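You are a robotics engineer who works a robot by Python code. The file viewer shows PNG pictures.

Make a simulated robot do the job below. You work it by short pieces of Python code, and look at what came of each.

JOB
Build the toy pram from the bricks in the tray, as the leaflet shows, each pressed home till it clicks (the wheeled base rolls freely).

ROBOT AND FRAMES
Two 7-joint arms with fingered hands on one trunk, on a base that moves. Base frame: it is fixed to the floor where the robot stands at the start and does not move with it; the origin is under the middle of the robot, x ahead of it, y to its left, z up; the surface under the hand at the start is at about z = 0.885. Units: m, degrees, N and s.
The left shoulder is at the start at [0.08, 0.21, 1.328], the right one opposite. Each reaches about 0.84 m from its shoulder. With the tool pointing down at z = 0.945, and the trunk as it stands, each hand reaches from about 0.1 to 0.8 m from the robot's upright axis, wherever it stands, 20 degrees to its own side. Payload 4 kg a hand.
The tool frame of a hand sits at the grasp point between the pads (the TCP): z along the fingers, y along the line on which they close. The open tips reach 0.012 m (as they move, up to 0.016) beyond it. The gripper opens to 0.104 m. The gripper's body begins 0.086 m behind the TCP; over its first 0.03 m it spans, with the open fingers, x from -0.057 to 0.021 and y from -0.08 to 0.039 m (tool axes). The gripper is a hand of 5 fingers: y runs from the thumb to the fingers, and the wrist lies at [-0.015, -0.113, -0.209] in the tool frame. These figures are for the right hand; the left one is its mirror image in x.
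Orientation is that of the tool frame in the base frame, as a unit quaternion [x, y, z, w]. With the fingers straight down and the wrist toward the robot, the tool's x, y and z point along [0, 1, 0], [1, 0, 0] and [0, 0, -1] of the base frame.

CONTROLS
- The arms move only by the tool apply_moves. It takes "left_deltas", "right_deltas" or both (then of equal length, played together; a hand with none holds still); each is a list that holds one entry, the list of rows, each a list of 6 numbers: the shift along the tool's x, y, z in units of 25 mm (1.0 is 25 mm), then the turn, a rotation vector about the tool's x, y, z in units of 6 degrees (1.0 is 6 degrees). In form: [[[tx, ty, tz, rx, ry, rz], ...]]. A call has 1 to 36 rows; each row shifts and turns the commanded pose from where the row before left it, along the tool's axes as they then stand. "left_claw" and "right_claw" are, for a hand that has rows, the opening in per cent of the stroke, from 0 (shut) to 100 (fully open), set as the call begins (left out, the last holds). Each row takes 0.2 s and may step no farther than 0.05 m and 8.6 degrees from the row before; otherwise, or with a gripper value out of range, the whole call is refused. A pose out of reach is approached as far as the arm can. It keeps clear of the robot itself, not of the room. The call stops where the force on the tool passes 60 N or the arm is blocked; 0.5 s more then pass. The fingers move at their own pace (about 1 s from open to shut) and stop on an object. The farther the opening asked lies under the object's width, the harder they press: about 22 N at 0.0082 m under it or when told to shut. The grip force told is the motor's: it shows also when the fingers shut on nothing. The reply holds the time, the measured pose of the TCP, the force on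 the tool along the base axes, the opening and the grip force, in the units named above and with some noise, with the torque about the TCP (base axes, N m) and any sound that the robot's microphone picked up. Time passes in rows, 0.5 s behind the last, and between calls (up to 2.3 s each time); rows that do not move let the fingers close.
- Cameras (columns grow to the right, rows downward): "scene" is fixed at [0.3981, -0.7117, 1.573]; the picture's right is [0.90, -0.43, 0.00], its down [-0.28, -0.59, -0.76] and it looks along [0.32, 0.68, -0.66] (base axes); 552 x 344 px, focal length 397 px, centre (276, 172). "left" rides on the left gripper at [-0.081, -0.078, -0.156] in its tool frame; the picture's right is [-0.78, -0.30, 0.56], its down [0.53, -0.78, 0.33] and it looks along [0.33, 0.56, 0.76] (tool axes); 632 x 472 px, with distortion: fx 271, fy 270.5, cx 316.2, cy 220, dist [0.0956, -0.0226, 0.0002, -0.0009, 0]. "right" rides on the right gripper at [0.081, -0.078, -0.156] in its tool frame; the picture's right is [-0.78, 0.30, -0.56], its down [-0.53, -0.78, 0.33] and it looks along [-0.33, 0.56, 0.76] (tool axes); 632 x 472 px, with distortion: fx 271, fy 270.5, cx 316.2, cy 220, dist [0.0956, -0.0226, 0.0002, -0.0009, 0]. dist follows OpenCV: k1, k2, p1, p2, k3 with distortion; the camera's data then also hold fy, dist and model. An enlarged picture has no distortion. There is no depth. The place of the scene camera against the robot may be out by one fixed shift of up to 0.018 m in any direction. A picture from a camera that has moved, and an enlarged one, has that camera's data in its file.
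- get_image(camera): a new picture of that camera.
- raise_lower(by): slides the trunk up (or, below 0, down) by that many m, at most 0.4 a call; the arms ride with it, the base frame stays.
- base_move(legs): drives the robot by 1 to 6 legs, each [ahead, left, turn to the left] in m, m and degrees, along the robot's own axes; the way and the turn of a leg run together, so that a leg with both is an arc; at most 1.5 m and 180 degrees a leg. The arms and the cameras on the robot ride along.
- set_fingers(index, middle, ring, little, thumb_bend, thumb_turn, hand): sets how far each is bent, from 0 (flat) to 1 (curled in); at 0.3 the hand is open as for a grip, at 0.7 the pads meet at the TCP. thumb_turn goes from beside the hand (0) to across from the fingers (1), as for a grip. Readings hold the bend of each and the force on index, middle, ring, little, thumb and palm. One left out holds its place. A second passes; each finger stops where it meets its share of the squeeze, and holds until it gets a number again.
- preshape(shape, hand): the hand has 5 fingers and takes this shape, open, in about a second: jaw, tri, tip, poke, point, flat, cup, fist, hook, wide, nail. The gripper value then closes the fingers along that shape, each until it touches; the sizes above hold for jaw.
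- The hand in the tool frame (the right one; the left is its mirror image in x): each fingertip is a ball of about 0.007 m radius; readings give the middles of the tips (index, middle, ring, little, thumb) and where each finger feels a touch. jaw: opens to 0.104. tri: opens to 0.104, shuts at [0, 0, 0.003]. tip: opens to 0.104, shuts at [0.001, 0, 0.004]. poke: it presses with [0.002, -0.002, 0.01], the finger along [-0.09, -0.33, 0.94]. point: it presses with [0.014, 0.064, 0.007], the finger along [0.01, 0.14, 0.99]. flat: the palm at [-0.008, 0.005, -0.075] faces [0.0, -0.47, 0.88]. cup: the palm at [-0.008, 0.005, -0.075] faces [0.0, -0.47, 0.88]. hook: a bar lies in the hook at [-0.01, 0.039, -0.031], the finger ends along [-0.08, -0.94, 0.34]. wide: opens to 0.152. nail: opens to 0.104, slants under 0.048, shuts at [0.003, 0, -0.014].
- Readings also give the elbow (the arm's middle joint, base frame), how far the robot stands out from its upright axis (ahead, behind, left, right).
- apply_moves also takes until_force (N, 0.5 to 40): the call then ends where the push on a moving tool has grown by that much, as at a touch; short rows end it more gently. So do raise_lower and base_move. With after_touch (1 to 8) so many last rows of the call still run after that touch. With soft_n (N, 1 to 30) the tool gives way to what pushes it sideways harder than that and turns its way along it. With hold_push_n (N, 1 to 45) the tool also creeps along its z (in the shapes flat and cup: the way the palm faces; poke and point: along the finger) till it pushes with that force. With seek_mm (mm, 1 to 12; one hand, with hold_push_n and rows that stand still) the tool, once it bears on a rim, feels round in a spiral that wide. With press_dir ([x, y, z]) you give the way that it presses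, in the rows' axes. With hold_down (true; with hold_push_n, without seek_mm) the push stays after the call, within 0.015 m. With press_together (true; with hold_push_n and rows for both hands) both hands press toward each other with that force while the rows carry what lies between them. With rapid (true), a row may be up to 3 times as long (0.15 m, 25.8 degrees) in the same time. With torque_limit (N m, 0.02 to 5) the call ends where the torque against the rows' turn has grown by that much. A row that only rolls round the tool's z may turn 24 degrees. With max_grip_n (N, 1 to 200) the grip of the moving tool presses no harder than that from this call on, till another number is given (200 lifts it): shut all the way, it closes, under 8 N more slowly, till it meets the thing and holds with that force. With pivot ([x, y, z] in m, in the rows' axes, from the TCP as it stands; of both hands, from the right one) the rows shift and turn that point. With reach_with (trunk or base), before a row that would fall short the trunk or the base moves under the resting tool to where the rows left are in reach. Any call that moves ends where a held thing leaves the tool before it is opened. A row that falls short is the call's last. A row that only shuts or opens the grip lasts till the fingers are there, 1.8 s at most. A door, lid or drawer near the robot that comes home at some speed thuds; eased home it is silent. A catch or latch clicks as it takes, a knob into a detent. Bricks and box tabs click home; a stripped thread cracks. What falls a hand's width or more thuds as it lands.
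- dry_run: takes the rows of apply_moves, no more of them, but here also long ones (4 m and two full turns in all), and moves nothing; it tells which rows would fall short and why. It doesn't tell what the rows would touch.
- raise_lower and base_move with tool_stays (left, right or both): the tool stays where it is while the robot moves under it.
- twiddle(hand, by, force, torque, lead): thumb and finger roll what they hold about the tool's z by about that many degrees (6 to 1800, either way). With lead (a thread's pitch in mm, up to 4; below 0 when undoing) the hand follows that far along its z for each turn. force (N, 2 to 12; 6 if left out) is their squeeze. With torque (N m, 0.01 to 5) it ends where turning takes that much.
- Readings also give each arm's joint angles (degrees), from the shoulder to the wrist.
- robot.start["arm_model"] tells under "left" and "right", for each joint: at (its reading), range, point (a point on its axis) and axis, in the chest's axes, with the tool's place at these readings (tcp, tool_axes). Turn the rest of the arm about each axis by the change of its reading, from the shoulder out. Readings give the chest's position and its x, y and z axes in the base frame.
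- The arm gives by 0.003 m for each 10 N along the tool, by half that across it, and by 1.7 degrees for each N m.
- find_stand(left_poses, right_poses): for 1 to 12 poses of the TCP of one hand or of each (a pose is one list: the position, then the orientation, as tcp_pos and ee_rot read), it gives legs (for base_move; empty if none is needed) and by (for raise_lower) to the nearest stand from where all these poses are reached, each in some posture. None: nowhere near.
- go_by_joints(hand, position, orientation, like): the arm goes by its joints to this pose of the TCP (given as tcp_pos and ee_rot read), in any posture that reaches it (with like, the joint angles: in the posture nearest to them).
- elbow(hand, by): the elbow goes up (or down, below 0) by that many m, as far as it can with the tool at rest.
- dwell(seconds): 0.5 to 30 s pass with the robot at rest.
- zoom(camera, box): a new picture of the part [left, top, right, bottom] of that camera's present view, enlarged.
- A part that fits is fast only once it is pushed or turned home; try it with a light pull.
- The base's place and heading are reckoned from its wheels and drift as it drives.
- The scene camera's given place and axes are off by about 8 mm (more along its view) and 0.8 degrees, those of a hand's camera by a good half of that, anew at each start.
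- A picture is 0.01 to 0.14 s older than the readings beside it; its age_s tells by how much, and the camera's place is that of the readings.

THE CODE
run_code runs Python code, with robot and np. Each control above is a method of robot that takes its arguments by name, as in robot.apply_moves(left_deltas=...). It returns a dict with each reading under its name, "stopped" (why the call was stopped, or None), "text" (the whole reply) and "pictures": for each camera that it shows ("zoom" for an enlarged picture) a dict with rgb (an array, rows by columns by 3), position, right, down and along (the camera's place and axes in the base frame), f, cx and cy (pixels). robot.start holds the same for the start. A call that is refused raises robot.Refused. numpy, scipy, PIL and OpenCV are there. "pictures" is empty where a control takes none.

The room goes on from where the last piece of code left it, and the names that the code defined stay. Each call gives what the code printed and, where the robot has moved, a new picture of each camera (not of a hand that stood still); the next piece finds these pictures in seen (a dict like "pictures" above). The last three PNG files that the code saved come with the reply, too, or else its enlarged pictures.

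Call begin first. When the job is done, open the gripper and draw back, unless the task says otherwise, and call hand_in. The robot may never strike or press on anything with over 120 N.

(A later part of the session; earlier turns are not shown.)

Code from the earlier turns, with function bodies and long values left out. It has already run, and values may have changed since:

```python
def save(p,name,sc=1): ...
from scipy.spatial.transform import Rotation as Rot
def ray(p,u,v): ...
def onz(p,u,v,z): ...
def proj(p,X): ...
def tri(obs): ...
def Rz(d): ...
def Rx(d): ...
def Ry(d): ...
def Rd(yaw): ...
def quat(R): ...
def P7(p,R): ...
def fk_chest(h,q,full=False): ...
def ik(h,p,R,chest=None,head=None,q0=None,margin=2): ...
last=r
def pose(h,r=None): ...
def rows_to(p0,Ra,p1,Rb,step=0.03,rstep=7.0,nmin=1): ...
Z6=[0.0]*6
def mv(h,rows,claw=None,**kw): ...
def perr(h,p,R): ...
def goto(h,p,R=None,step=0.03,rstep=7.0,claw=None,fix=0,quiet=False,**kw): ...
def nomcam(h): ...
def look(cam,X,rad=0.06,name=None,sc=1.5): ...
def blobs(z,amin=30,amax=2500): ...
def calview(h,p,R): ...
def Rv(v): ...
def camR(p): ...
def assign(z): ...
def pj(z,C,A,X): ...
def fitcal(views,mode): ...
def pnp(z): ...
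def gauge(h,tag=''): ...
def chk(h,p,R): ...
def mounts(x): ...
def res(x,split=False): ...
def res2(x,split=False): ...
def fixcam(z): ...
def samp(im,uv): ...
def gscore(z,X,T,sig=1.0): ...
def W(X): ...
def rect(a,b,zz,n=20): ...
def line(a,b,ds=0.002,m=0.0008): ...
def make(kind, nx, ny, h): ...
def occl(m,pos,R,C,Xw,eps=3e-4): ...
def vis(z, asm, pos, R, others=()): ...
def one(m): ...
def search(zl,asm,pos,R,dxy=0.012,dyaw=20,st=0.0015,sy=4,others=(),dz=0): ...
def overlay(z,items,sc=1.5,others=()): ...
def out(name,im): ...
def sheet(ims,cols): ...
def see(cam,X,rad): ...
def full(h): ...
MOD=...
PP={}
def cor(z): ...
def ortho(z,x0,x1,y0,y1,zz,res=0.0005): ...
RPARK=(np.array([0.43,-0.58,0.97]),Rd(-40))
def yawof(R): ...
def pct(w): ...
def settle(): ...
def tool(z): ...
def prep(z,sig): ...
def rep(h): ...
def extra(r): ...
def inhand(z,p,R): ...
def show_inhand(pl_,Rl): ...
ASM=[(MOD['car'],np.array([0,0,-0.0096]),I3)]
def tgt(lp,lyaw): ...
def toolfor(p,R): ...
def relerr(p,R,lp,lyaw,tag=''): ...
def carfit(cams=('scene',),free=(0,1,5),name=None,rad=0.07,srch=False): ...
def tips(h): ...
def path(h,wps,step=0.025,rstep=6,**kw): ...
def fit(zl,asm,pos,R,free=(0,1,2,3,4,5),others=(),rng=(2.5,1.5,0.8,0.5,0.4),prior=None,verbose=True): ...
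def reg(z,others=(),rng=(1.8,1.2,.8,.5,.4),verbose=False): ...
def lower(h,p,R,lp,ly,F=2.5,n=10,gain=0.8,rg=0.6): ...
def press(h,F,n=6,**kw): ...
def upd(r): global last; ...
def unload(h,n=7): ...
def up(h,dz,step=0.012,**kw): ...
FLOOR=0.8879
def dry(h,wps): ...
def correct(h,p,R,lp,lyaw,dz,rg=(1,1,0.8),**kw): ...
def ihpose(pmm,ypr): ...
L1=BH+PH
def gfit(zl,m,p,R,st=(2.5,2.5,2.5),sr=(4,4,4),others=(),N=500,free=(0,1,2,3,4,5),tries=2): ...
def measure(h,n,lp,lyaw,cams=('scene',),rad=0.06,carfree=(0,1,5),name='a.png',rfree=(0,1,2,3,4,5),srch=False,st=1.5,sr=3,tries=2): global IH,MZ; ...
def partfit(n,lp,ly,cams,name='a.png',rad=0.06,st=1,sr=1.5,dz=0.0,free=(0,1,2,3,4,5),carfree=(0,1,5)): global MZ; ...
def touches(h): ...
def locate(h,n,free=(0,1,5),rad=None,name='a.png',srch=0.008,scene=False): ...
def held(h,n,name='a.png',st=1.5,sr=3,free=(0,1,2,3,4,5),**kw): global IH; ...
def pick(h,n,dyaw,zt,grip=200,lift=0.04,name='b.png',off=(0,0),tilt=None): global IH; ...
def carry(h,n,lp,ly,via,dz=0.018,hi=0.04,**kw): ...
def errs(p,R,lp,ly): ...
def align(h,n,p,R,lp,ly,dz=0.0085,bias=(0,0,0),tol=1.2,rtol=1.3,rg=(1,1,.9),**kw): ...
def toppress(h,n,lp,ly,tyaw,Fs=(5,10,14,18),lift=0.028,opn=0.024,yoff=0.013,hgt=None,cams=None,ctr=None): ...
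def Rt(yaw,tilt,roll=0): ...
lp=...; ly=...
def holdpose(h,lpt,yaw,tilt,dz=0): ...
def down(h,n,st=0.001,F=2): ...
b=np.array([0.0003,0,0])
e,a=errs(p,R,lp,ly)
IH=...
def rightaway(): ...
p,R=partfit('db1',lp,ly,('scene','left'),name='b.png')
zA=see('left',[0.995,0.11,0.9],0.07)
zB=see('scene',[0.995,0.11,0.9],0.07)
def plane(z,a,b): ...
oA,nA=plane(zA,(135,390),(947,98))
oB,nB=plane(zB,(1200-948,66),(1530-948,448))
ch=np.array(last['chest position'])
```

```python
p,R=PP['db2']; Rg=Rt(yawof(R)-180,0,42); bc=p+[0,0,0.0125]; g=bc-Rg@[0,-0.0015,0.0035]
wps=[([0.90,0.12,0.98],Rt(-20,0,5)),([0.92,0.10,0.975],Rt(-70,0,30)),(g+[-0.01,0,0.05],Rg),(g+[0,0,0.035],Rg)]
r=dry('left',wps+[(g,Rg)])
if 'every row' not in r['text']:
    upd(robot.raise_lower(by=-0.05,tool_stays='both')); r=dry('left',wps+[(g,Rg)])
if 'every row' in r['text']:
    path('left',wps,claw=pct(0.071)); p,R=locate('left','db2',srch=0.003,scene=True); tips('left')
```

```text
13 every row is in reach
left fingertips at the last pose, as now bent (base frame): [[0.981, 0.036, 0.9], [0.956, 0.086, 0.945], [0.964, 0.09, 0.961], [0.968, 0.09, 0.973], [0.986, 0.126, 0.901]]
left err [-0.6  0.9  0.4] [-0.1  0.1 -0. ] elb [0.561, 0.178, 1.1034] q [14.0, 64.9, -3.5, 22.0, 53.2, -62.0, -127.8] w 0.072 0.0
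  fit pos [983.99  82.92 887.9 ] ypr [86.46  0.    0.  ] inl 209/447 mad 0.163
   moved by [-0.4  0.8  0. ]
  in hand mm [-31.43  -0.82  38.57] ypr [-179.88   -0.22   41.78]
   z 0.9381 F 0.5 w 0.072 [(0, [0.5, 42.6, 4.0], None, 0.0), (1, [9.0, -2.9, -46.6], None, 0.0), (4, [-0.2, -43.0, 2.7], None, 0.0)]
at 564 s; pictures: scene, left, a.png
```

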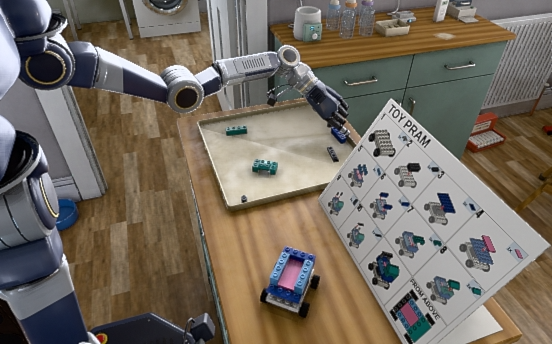

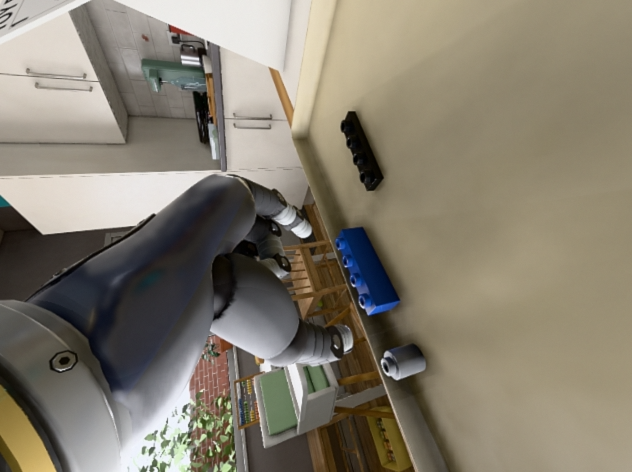

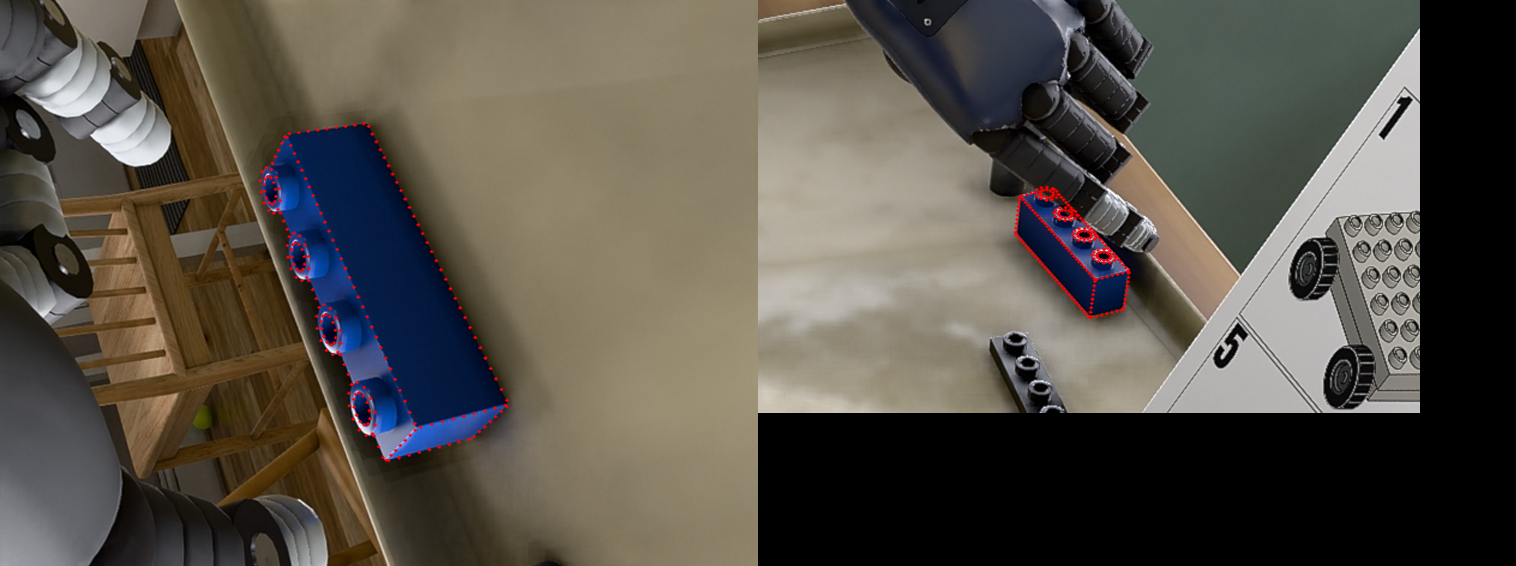

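```python
bc=p+[0,0,0.0125]; g=bc-Rg@[0,-0.001,0.0035]
goto('left',g+[0,0,0.014],Rg,step=0.006,until_force=3); p,R=locate('left','db2',srch=0.002,name=None,free=(0,1,2,5))
z=see('left',p,0.05); Pt,Qt=tool(z); Pm,Qm=pose('left'); g=p+[0,0,0.0125]-Rg@[0,-0.001,0.0035]+(Pm-Pt)
goto('left',g,Rg,step=0.004,until_force=3); p,R=locate('left','db2',srch=0.002,name=None,free=(0,1,2,5)); tips('left')
z=see('left',p+[0,0.02,0.01],0.07); out('a.png',overlay(z,[(one(MOD[n]),*PP[n]) for n in ('db2','r1')],1.4)); print('ball in brick frame',[(R.T@(tool(z)[0]+tool(z)[1]@np.array(last['left_fingertips'][i])-p)*1000).round(1) for i in (0,4)])
```

```text
left err mm [ 0.5 -0.1 -0.2] deg [-0.11  0.13 -0.01] F [0.8, 0.0, 0.4] elb [0.5592, 0.1773, 1.1022] q [13.8, 64.9, -2.5, 18.0, 54.1, -59.7, -131.6]
  fit pos [985.67  81.66 888.21] ypr [86.08  0.    0.  ] inl 157/216 mad 0.084
   moved by [ 1.7 -1.3  0.3]
  in hand mm [-16.17   0.6   23.66] ypr [179.88   0.02  41.86]
left err mm [-0.9 -0.3  1.2] deg [0.36 0.11 0.04] F [-0.3, -0.8, 0.3] elb [0.5601, 0.1771, 1.1044] q [13.3, 65.7, -2.0, 14.1, 54.7, -57.5, -134.3]
  fit pos [984.99  81.37 888.68] ypr [86.51  0.    0.  ] inl 151/217 mad 0.084
   moved by [-0.7 -0.3  0.5]
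  in hand mm [-8.68 -1.31 13.21] ypr [-179.6     0.08   41.89]
   z 0.9046 F -0.7 w 0.072 [(0, [0.5, 42.6, 4.0], None, 0.0), (1, [9.0, -2.9, -46.6], None, 0.0), (4, [-0.2, -43.0, 2.7], None, 0.0)]
ball in brick frame [array([-44. ,  -0.5,  12.7]), array([41.6,  0.5, 13.7])]
at 568 s; pictures: scene, left, a.png
```

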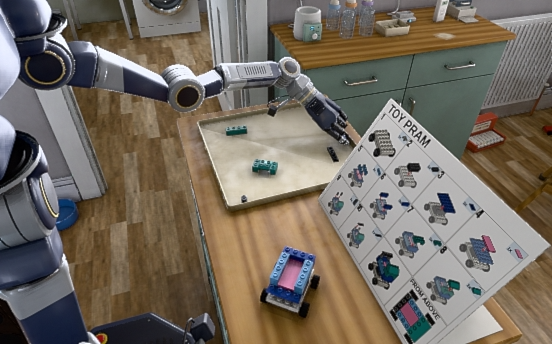

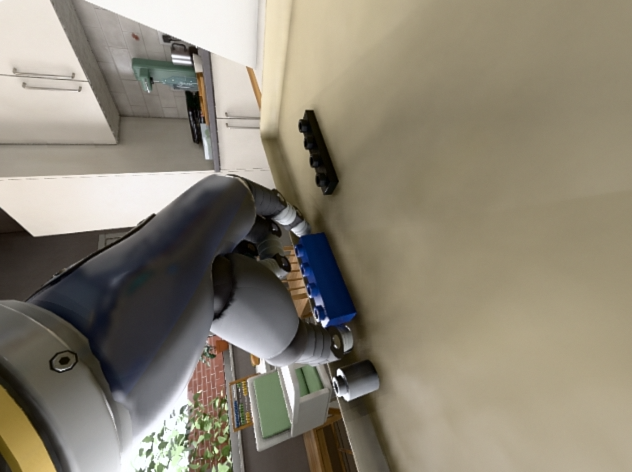

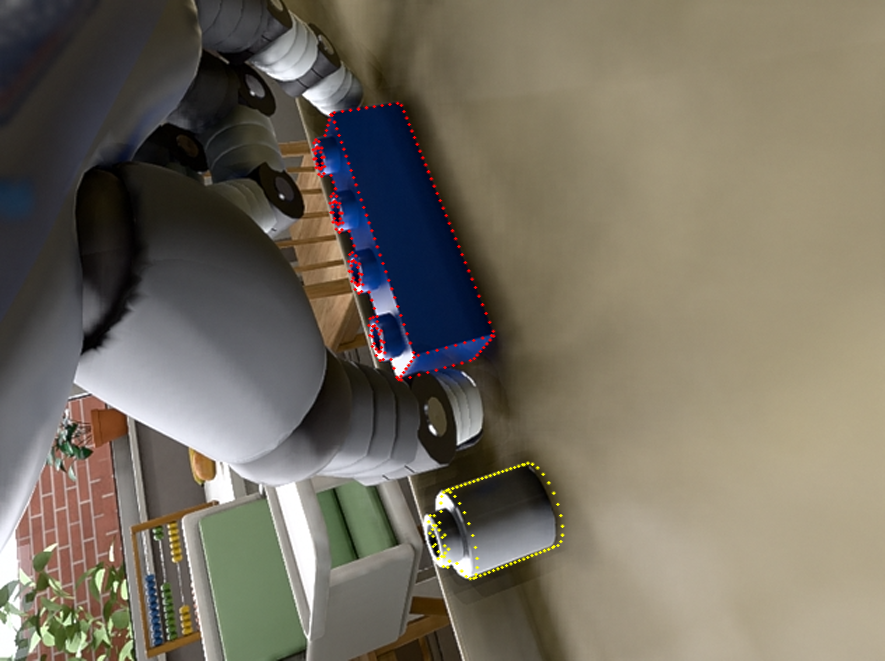

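```python
IH=inhand(z,p,R); mv('left',[Z6]*6,claw=0,max_grip_n=200); rep('left'); P,Q=pose('left')
path('left',[(P+[-0.002,0,0.006],Q),(P+[-0.03,0,0.012],Q)],step=0.006); p,R=held('left','db2',name=None)
Rb=Rz(115); Pd,Qd=toolfor(np.array([0.85,0.11,FLOOR+0.008]),Rb); path('left',[(Pd,Qd)],step=0.02); p,R=held('left','db2',name='b.png')
a=np.degrees(Rot.from_matrix(R@Rb.T).as_rotvec()); print(a)
if np.abs(a[:2]).max()<5:
    down('left',12); rep('left'); mv('left',[Z6]*3,claw=pct(0.076)); up('left',0.03)
    PP['db2']=(np.array([0.85,0.11,FLOOR]),Rb); goto('left',[0.85,0.11,0.95],Rd(-65)); p,R=locate('left','db2')
```

```text
left tcp [0.9823, 0.0805, 0.9046] F [-0.7, 0.0, -0.4] mF [0.0, 0.01, 0.07] M [-0.02, 0.03, 0.04] w 0.0546 grip 22.0 ff [21.2, 0.0, 0.0, 0.1, 21.2, 0.1] tips [[0.1, 35.6, 3.6], [9.1, -3.1, -58.3], [-0.2, -36.1, 3.7]]
left err [-0.3  0.3 -2.6] [-0.  -0.1  0. ] elb [0.5288, 0.18, 1.0573] q [14.6, 55.1, -4.1, 35.7, 51.3, -64.1, -124.2] w 0.0546 21.5
   gfit scores [np.float64(5.15), np.float64(5.14)] spread [np.float64(0.04)]
  fit pos [954.71  79.31 899.12] ypr [86.21 -0.19  0.04] inl 150/216 mad 0.079
  in hand mm [-8.56  1.33 13.59] ypr [-179.86    0.15   41.96]
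   z 0.9139 F -0.3 w 0.0546 [(0, [0.1, 35.6, 3.6], [0.0, -3.6, 0.4], 21.1), (1, [9.3, -1.6, -58.0], None, 0.1), (4, [-0.2, -36.1, 3.7], [0.1, 5.1, -0.6], 21.2)]
left err [ 1.2 -2.6  1.9] [ 0.1 -0.1  0.2] elb [0.4022, 0.1621, 0.9646] q [12.4, 24.3, -5.1, 84.4, 23.1, -58.8, -81.2] w 0.0546 22.3
   gfit scores [np.float64(6.21), np.float64(6.21)] spread [np.float64(0.05)]
  fit pos [850.9  107.6  898.02] ypr [114.72   0.18  -0.62] inl 175/216 mad 0.078
  in hand mm [-8.63  1.38 13.55] ypr [179.94   0.53  41.47]
   z 0.9137 F 0.2 w 0.0546 [(0, [0.1, 35.6, 3.6], [0.3, -3.9, 0.6], 21.2), (1, [9.3, -1.6, -58.0], None, 0.0), (4, [-0.2, -36.1, 3.7], [0.2, 4.8, -0.7], 21.3)]
[ 0.1004 -0.6351 -0.2773]
STOPPED stopped in row 12 (left hand): the force on the tool changed by as much as was asked; the commanded pose now lies on the row's line, as far along as the tool got
left tcp [0.8484, 0.1077, 0.9035] F [-0.2, 0.3, 0.2] mF None M [0.0, 0.0, 0.01] w 0.0545 grip 22.1 ff [20.9, 0.0, 0.0, 0.0, 21.0, 0.0] tips [[0.1, 35.6, 3.6], [9.3, -1.6, -58.0], [-0.2, -36.1, 3.7]]
left err mm [ 2.3 -1.1 -0.1] deg [-0.19  0.31  0.18] F [0.8, 0.3, -0.1] elb [0.5318, 0.1806, 1.0638] q [15.1, 55.7, 1.0, 49.7, 34.5, -92.4, -67.1]
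  fit pos [849.52 107.3  887.9 ] ypr [115.75   0.     0.  ] inl 180/237 mad 0.085
   moved by [-0.5 -2.7  0. ]
  in hand mm [-2.17  1.   62.09] ypr [-179.49   -0.18   -0.11]
at 583 s; pictures: scene, left, b.png, a.png
```

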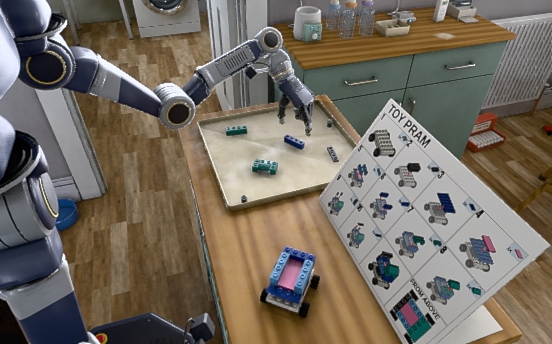

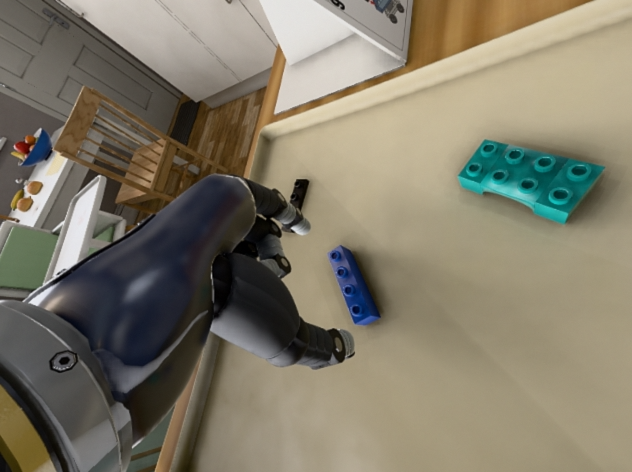

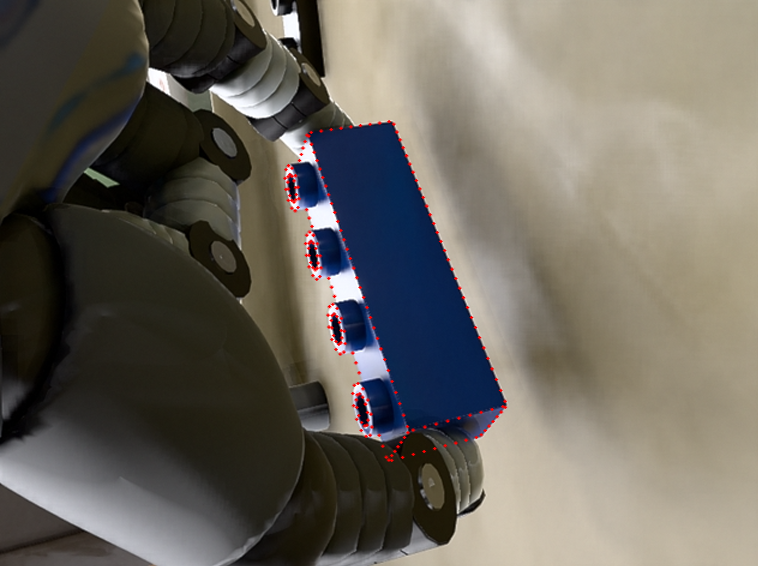

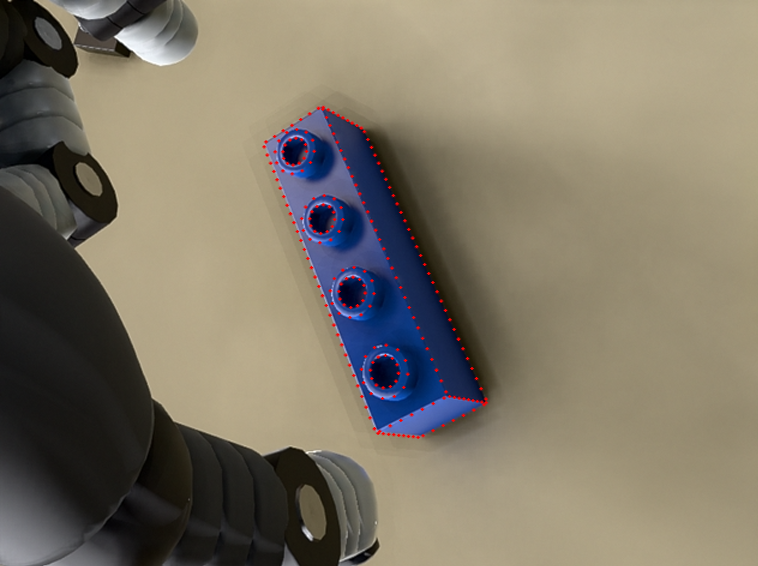

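```python
PP['db2']=(p,R@Rz(180)); ok=pick('left','db2',0,0.0165)
if ok:
    carfit(); lp,ly=np.array([-0.040,0,L1]),-90
    p,R=carry('left','db2',lp,ly,[([0.78,0.06,0.98],Rd(-60)),([0.64,-0.16,1.03],Rd(-50))],dz=0.03,hi=0.055)
```

```text
fit pos [849.83 107.48 887.9 ] ypr [-64.35   0.     0.  ] inl 160/237 mad 0.098
   moved by [0.3 0.2 0. ]
  in hand mm [ 1.23  0.58 37.56] ypr [-0.18  0.04  0.24]
  fit pos [850.69 108.14 887.9 ] ypr [-64.35   0.     0.  ] inl 162/237 mad 0.101
   moved by [0.9 0.7 0. ]
  in hand mm [ 0.01  0.15 15.85] ypr [-0.19 -0.04  0.18]
   z 0.9041 F -0.7 w 0.0782 [(0, [-0.3, 44.8, 4.1], None, 0.0), (1, [9.2, -3.6, -46.5], None, 0.1), (4, [-0.3, -46.7, 2.9], None, 0.0)]
left tcp [0.8511, 0.1073, 0.9042] F [0.5, -0.9, -0.2] mF [-0.1, -0.13, -0.07] M [0.03, 0.0, 0.03] w 0.055 grip 21.9 ff [21.4, 0.0, 0.0, 0.0, 21.3, 0.1] tips [[-1.4, 37.1, 4.4], [9.5, -3.8, -56.3], [0.4, -34.9, 2.8]]
   gfit scores [np.float64(4.7), np.float64(4.7)] spread [np.float64(0.29)]
  fit pos [850.01 107.21 927.31] ypr [-65.14  -0.71   0.63] inl 156/237 mad 0.091
  in hand mm [ 0.19  2.06 16.22] ypr [-0.94 -0.73  0.83]
   z 0.9435 F 0.2 w 0.055 [(0, [-1.4, 37.1, 4.4], [0.1, -3.9, -0.4], 21.4), (1, [9.2, -3.0, -58.7], None, 0.0), (4, [0.4, -34.9, 2.8], [-0.5, 3.3, 0.7], 21.4)]
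  fit pos [ 615.55 -319.52  916.45] ypr [42.18  0.    0.  ] inl 777/1251 mad 0.128
left err [ 0.8 -0.9 -2.1] [-0.1 -0.2 -0.4] elb [0.441, -0.0039, 1.036] q [-42.3, 49.1, -18.7, 72.1, 2.9, -84.4, 20.8] w 0.0551 22.2
car  fit pos [ 615.54 -319.51  916.45] ypr [42.16  0.    0.  ] inl 368/1102 mad 0.151
reg  fit pos [ 616.02 -320.2   916.69] ypr [42.12  0.09  0.05] inl 221/1033 mad 0.134
   gfit scores [np.float64(8.69), np.float64(8.69)] spread [np.float64(0.02)]
  fit pos [ 583.61 -347.21  970.6 ] ypr [-47.93   0.41  -0.14] inl 309/474 mad 0.087
   joint err uvz [-2.26  0.89 28.55] rot [ 0.41  0.14 -0.09]
  in hand mm [-0.63  1.57 15.59] ypr [-0.68 -0.13  0.51]
at 597 s; pictures: scene, left, b.png, a.png
```

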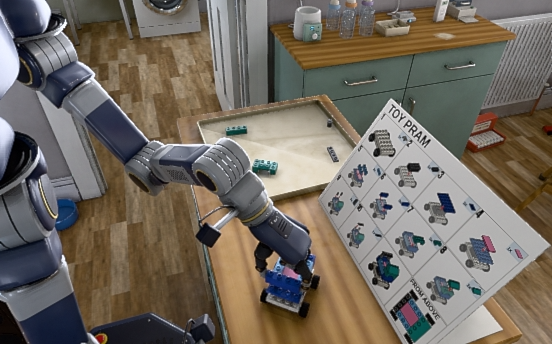

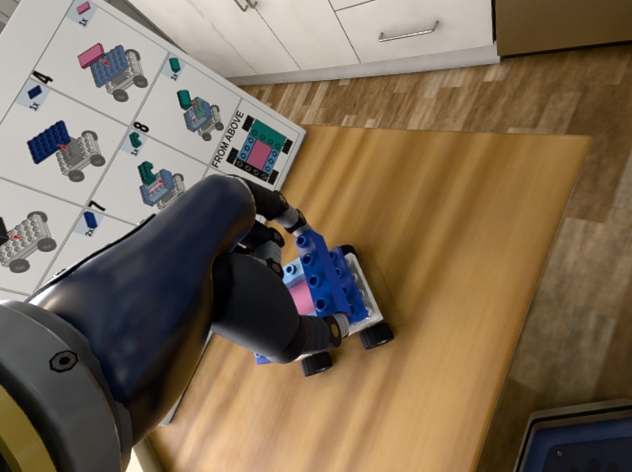

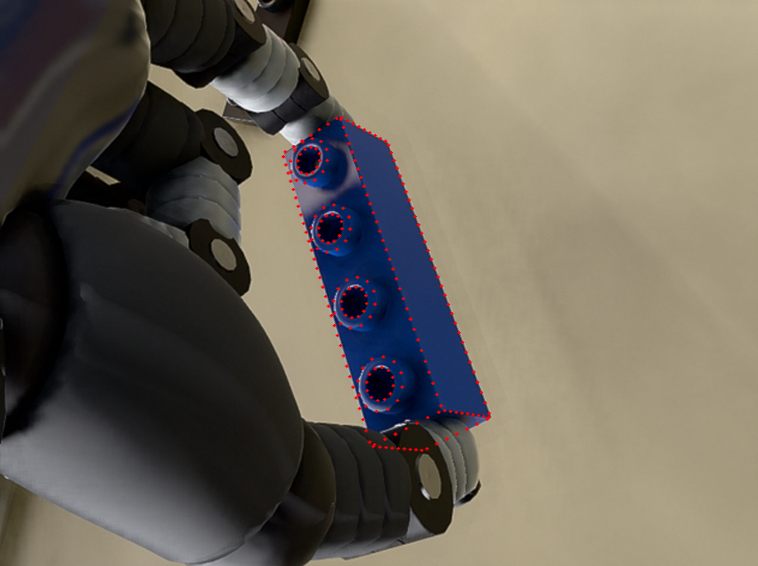

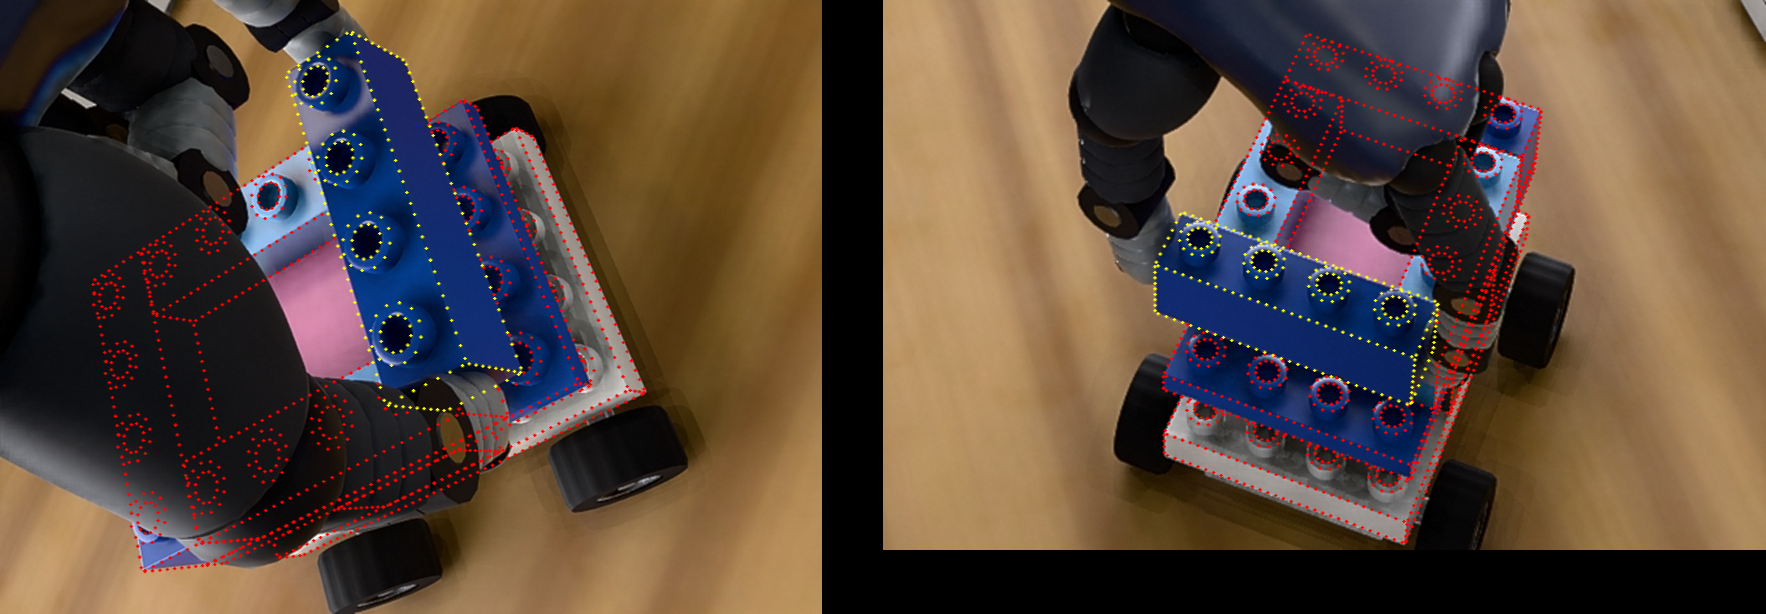

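```python
import inspect
for c in ['scene','left']:
    z=robot.get_image(camera=c)['pictures'][c]; save(z,c+'.png',1.5)
```

```text
at 597 s; pictures: scene.png, left.png
```

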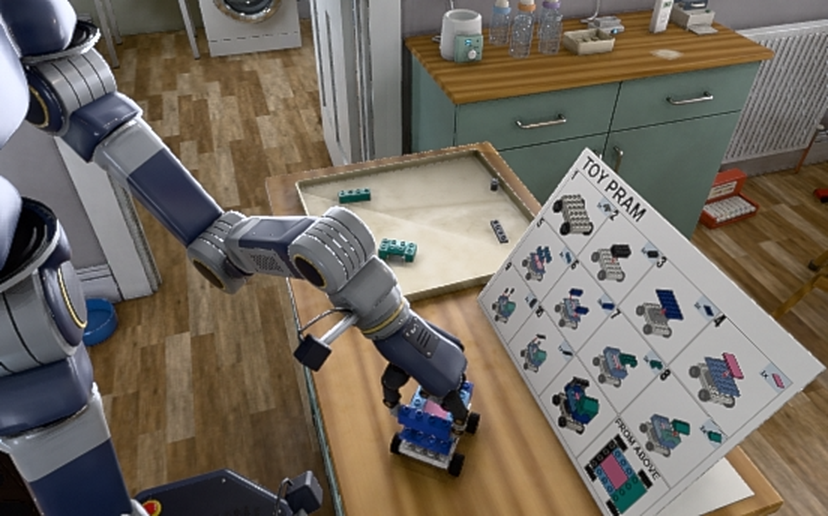

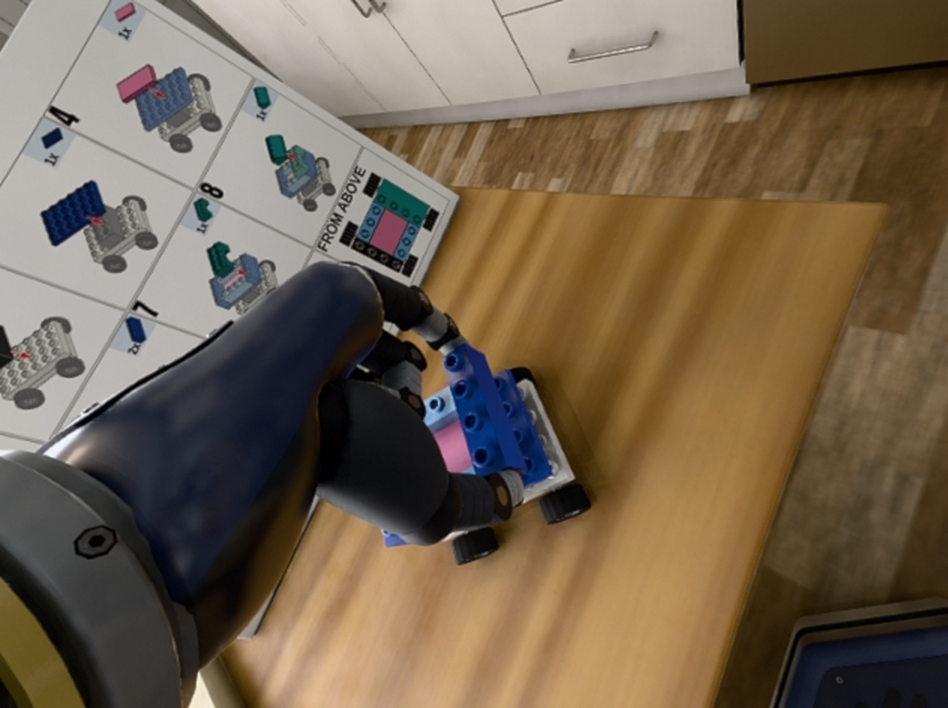

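```python
p,R,ok=align('left','db2',p,R,lp,ly,dz=0.022,bias=(-0.0015,0,0)); print(ok)
if ok: p,R,ok=align('left','db2',p,R,lp,ly,dz=0.009,bias=(-0.0013,0,0),name='b.png'); print(ok)
rep('left')
```

```text
move [ 1.06 -0.1  -6.55] [-0.21 -0.38  0.08]
car  fit pos [ 615.51 -319.5   916.45] ypr [42.2  0.   0. ] inl 328/1083 mad 0.137
reg  fit pos [ 615.86 -320.07  916.32] ypr [42.13  0.08  0.04] inl 202/1030 mad 0.152
   gfit scores [np.float64(8.47), np.float64(8.47)] spread [np.float64(0.02)]
  fit pos [ 583.92 -347.25  964.02] ypr [-47.97   0.04   0.03] inl 277/474 mad 0.100
   joint err uvz [-2.05  0.66 21.97] rot [ 0.04 -0.03 -0.17]
  in hand mm [-0.81  1.41 15.25] ypr [-0.69 -0.13  0.52]
True
  move [  0.99   0.02 -12.97] [-0.04 -0.01  0.15]
car  fit pos [ 615.55 -319.44  916.45] ypr [42.19  0.    0.  ] inl 322/1059 mad 0.142
reg  fit pos [ 616.48 -320.24  916.26] ypr [42.1   0.11  0.04] inl 231/1021 mad 0.137
   gfit scores [np.float64(8.77), np.float64(8.77)] spread [np.float64(0.01)]
  fit pos [ 584.62 -346.64  950.91] ypr [-45.07   0.17  -0.36] inl 293/469 mad 0.105
   joint err uvz [-1.18  0.62  8.86] rot [0.16 0.36 2.74]
  in hand mm [-1.41  1.32 15.16] ypr [ 1.58 -0.09  0.05]
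  move [ 0.31 -0.58  0.14] [ 0.13 -0.38 -2.47]
car  fit pos [ 615.54 -319.47  916.45] ypr [42.24  0.    0.  ] inl 324/1066 mad 0.129
reg  fit pos [ 615.54 -319.52  915.95] ypr [42.14  0.13  0.02] inl 246/1029 mad 0.140
   gfit scores [np.float64(8.55), np.float64(8.54)] spread [np.float64(0.02)]
  fit pos [ 586.02 -346.71  951.69] ypr [-48.89  -0.08   0.32] inl 283/470 mad 0.110
   joint err uvz [-0.17 -0.32  9.64] rot [-0.09 -0.32 -1.13]
  in hand mm [-0.52  1.43 15.09] ypr [0.14 0.   0.51]
True
left tcp [0.5854, -0.3454, 0.9667] F [-0.9, 0.0, -0.6] mF [-0.71, -0.6, -0.15] M [-0.05, 0.03, -0.01] w 0.0547 grip 22.0 ff [21.3, 0.0, 0.0, 0.0, 21.2, 0.0] tips [[-0.6, 37.2, 4.9], [9.2, -3.0, -58.7], [-1.1, -34.6, 3.4]]
at 601 s; pictures: scene, left, a.png, b.png
```

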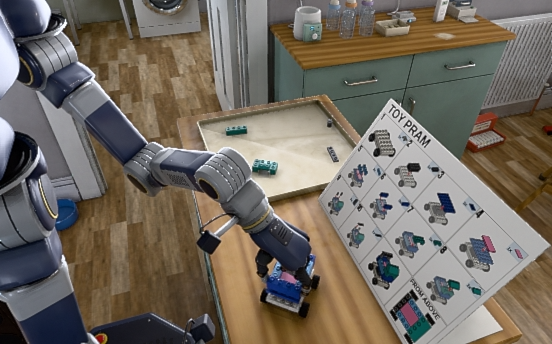

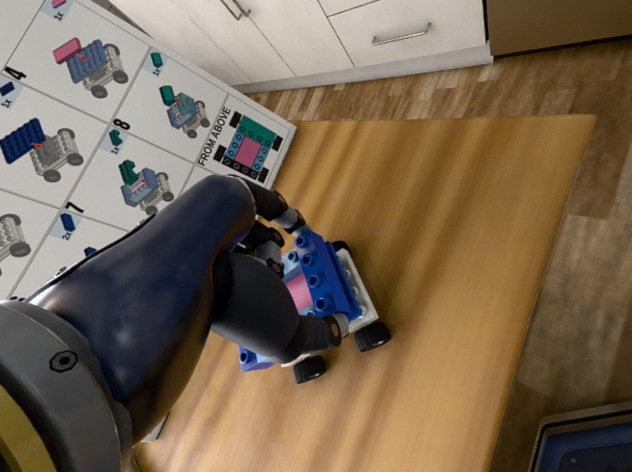

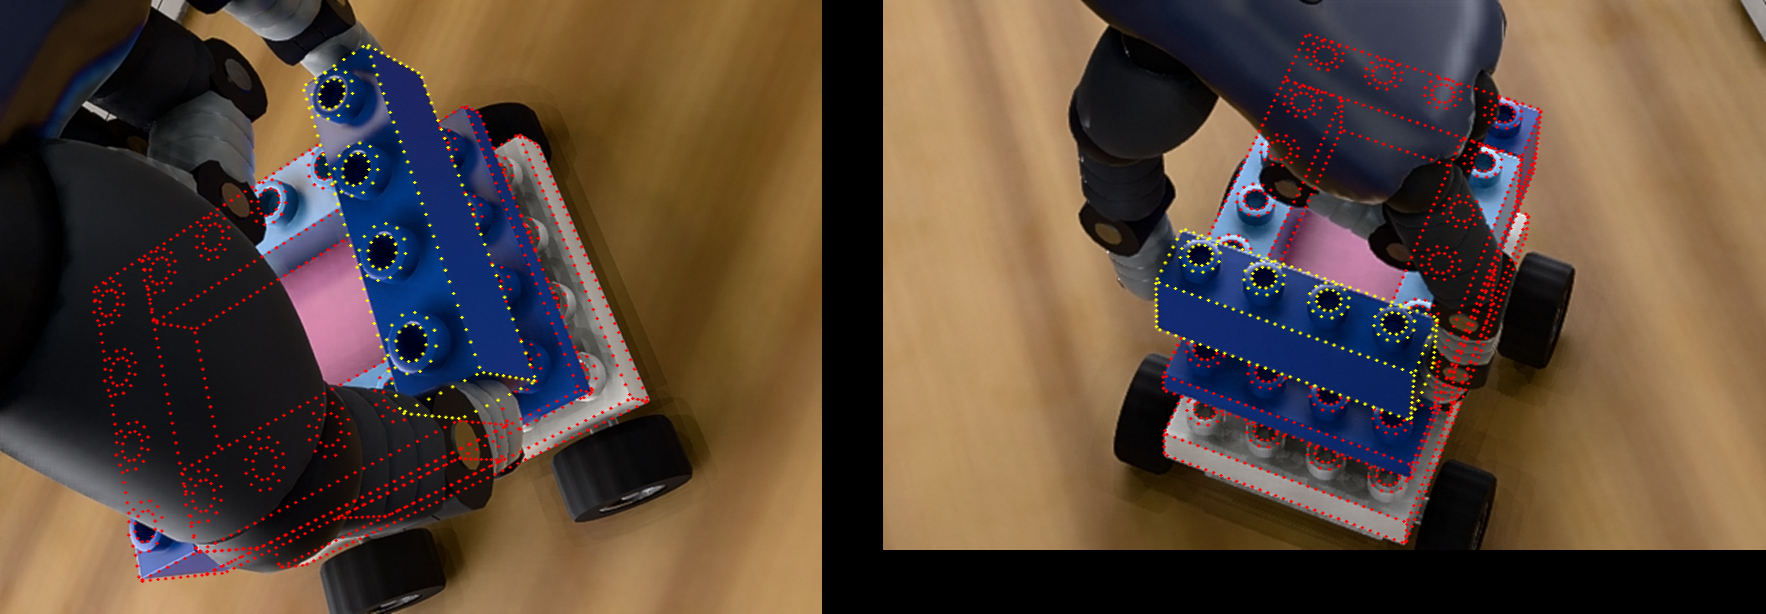

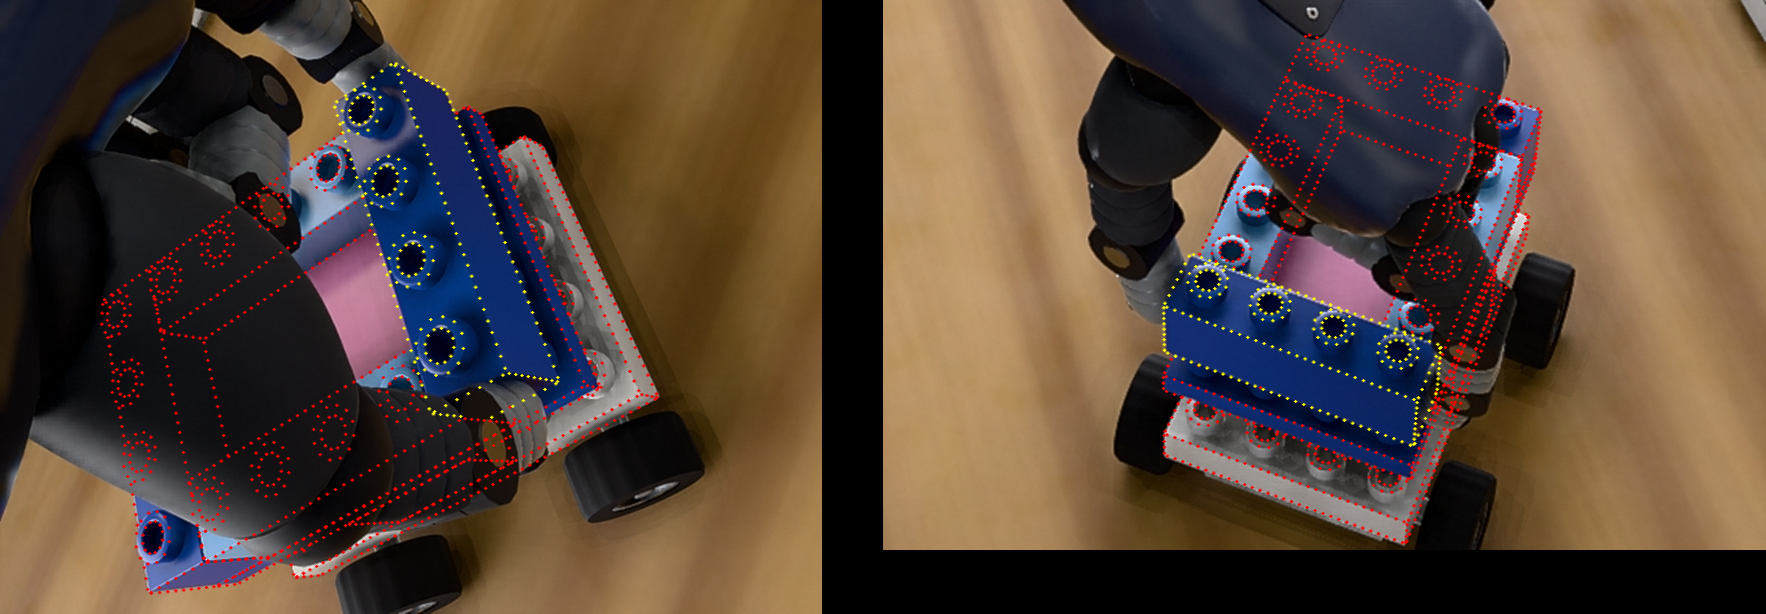

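```python
r=lower('left',p,R,lp+[-0.0004,0,0],ly,F=2.0,n=7); rep('left')
p,R=measure('left','db2',lp,ly,st=1.5,sr=2); rep('left')
```

```text
STOPPED stopped in row 8 (left hand): the force on the tool changed by as much as was asked; the commanded pose now lies on the row's line, as far along as the tool got
left tcp [0.5862, -0.3451, 0.961] F [-0.4, 0.6, 0.0] mF None M [-0.01, -0.03, 0.05] w 0.0547 grip 21.8 ff [20.8, 0.0, 0.0, 0.0, 21.4, 0.1] tips [[-0.6, 37.2, 4.9], [9.2, -3.0, -58.7], [-1.1, -34.6, 3.4]]
car  fit pos [ 615.62 -319.62  916.45] ypr [41.97  0.    0.  ] inl 314/1050 mad 0.120
reg  fit pos [ 616.75 -319.75  916.29] ypr [41.87  0.17  0.05] inl 227/1032 mad 0.163
   gfit scores [np.float64(8.84), np.float64(8.84)] spread [np.float64(0.01)]
  fit pos [ 585.97 -346.24  945.38] ypr [-48.11   0.05  -0.02] inl 295/474 mad 0.097
   joint err uvz [0.16 0.04 3.33] rot [ 0.05  0.02 -0.08]
  in hand mm [-0.54  1.37 15.14] ypr [0.42 0.03 0.14]
left tcp [0.5862, -0.3451, 0.961] F [-0.2, 0.8, 1.2] mF [-0.46, 0.42, 0.03] M [0.02, 0.01, 0.06] w 0.0547 grip 22.2 ff [20.8, 0.0, 0.0, 0.0, 21.4, 0.0] tips [[-0.6, 37.2, 4.9], [9.2, -3.0, -58.7], [-1.1, -34.6, 3.4]]
at 604 s; pictures: scene, left, a.png
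```

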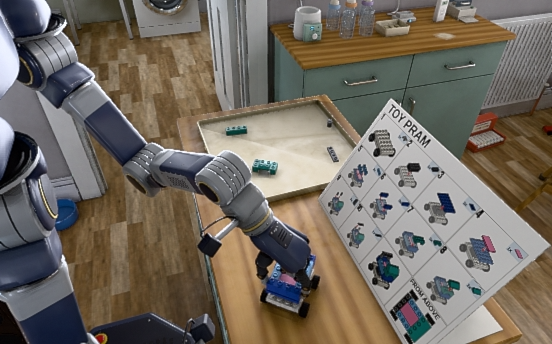

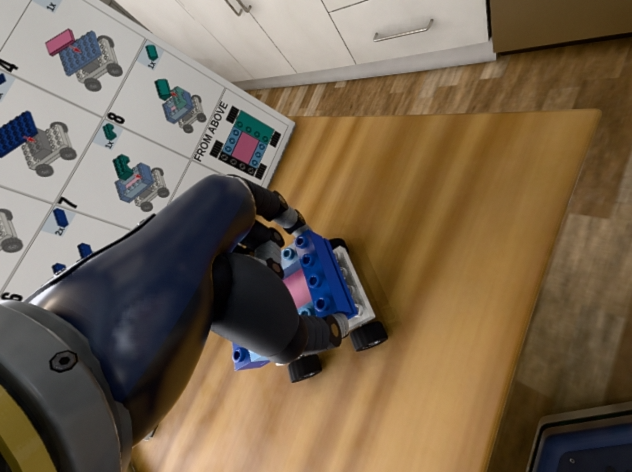

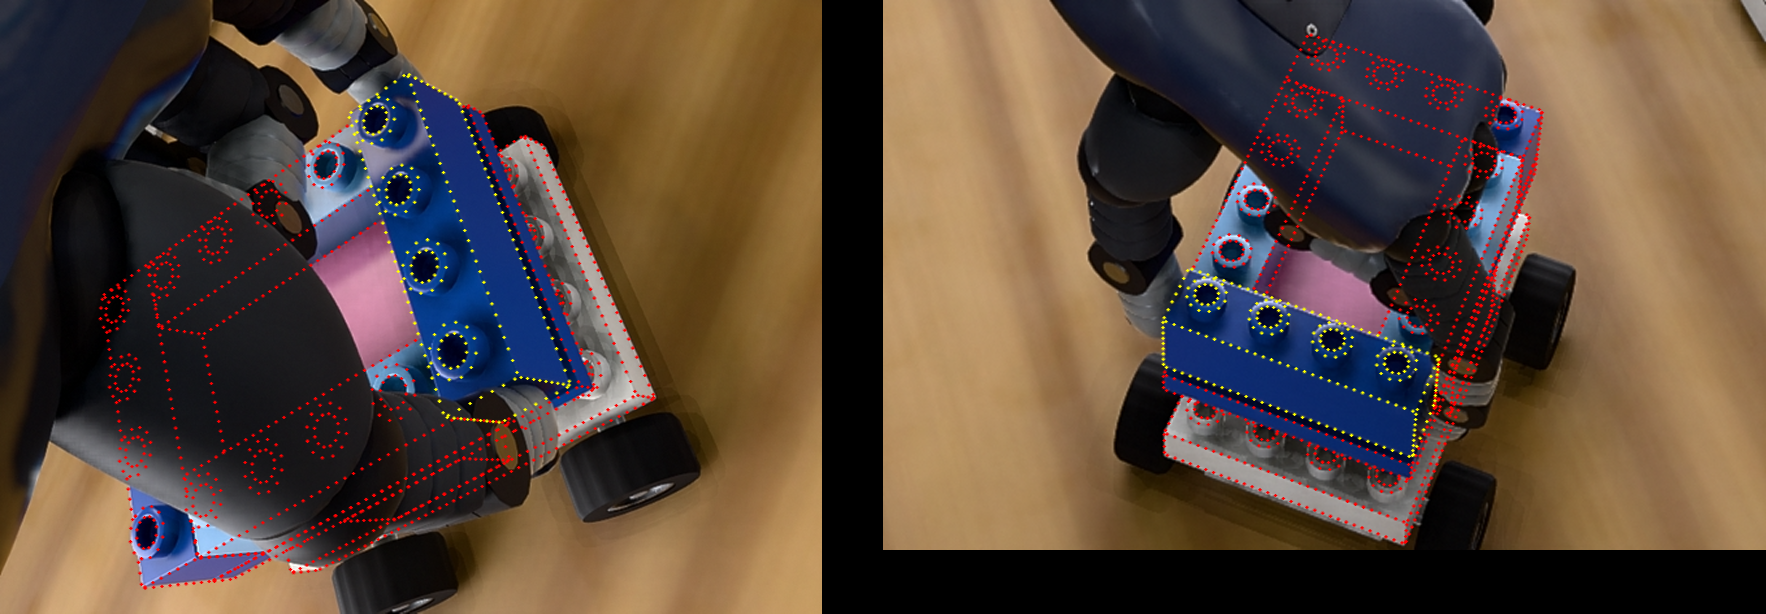

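```python
press('left',2,n=4); unload('left',2)
mv('left',[Z6]*3,claw=pct(0.066)); mv('left',[Z6]*2,claw=pct(0.076)); tips('left')
up('left',0.045)
p,R=partfit('db2',lp,ly,('scene','left'),dz=0.003)
```

```text
left tcp [0.5857, -0.3454, 0.9608] F [0.0, 0.0, 1.2] mF [-0.36, 0.57, 1.86] M [0.0, 0.04, 0.06] w 0.0546 grip 21.6 ff [21.1, 0.1, 0.0, 0.1, 21.5, 0.0] tips [[-0.6, 37.2, 4.9], [9.2, -3.0, -58.7], [0.7, -34.8, 1.9]]
left tcp [0.586, -0.3452, 0.9607] F [0.0, 0.1, 1.2] mF [-0.46, 0.26, 2.22] M [0.01, 0.0, -0.02] w 0.0546 grip 21.9 ff [21.1, 0.0, 0.0, 0.1, 21.5, 0.0] tips [[-0.6, 37.2, 4.9], [9.2, -3.0, -58.7], [0.7, -34.8, 1.9]]
   z 0.9595 F -0.1 w 0.0767 [(0, [-0.8, 44.9, 3.7], None, 0.0), (1, [9.3, -4.7, -46.5], None, 0.0), (4, [0.1, -45.7, 3.0], None, 0.1)]
car  fit pos [ 616.85 -320.04  916.45] ypr [40.39  0.    0.  ] inl 403/1057 mad 0.118
   gfit scores [np.float64(9.28)] spread []
  fit pos [ 586.43 -345.83  945.52] ypr [-49.6    0.24   0.08] inl 325/474 mad 0.093
    err uvz [0.12 0.07 3.47] rot [ 0.24 -0.08  0.01]
at 610 s; pictures: scene, left, a.png
```

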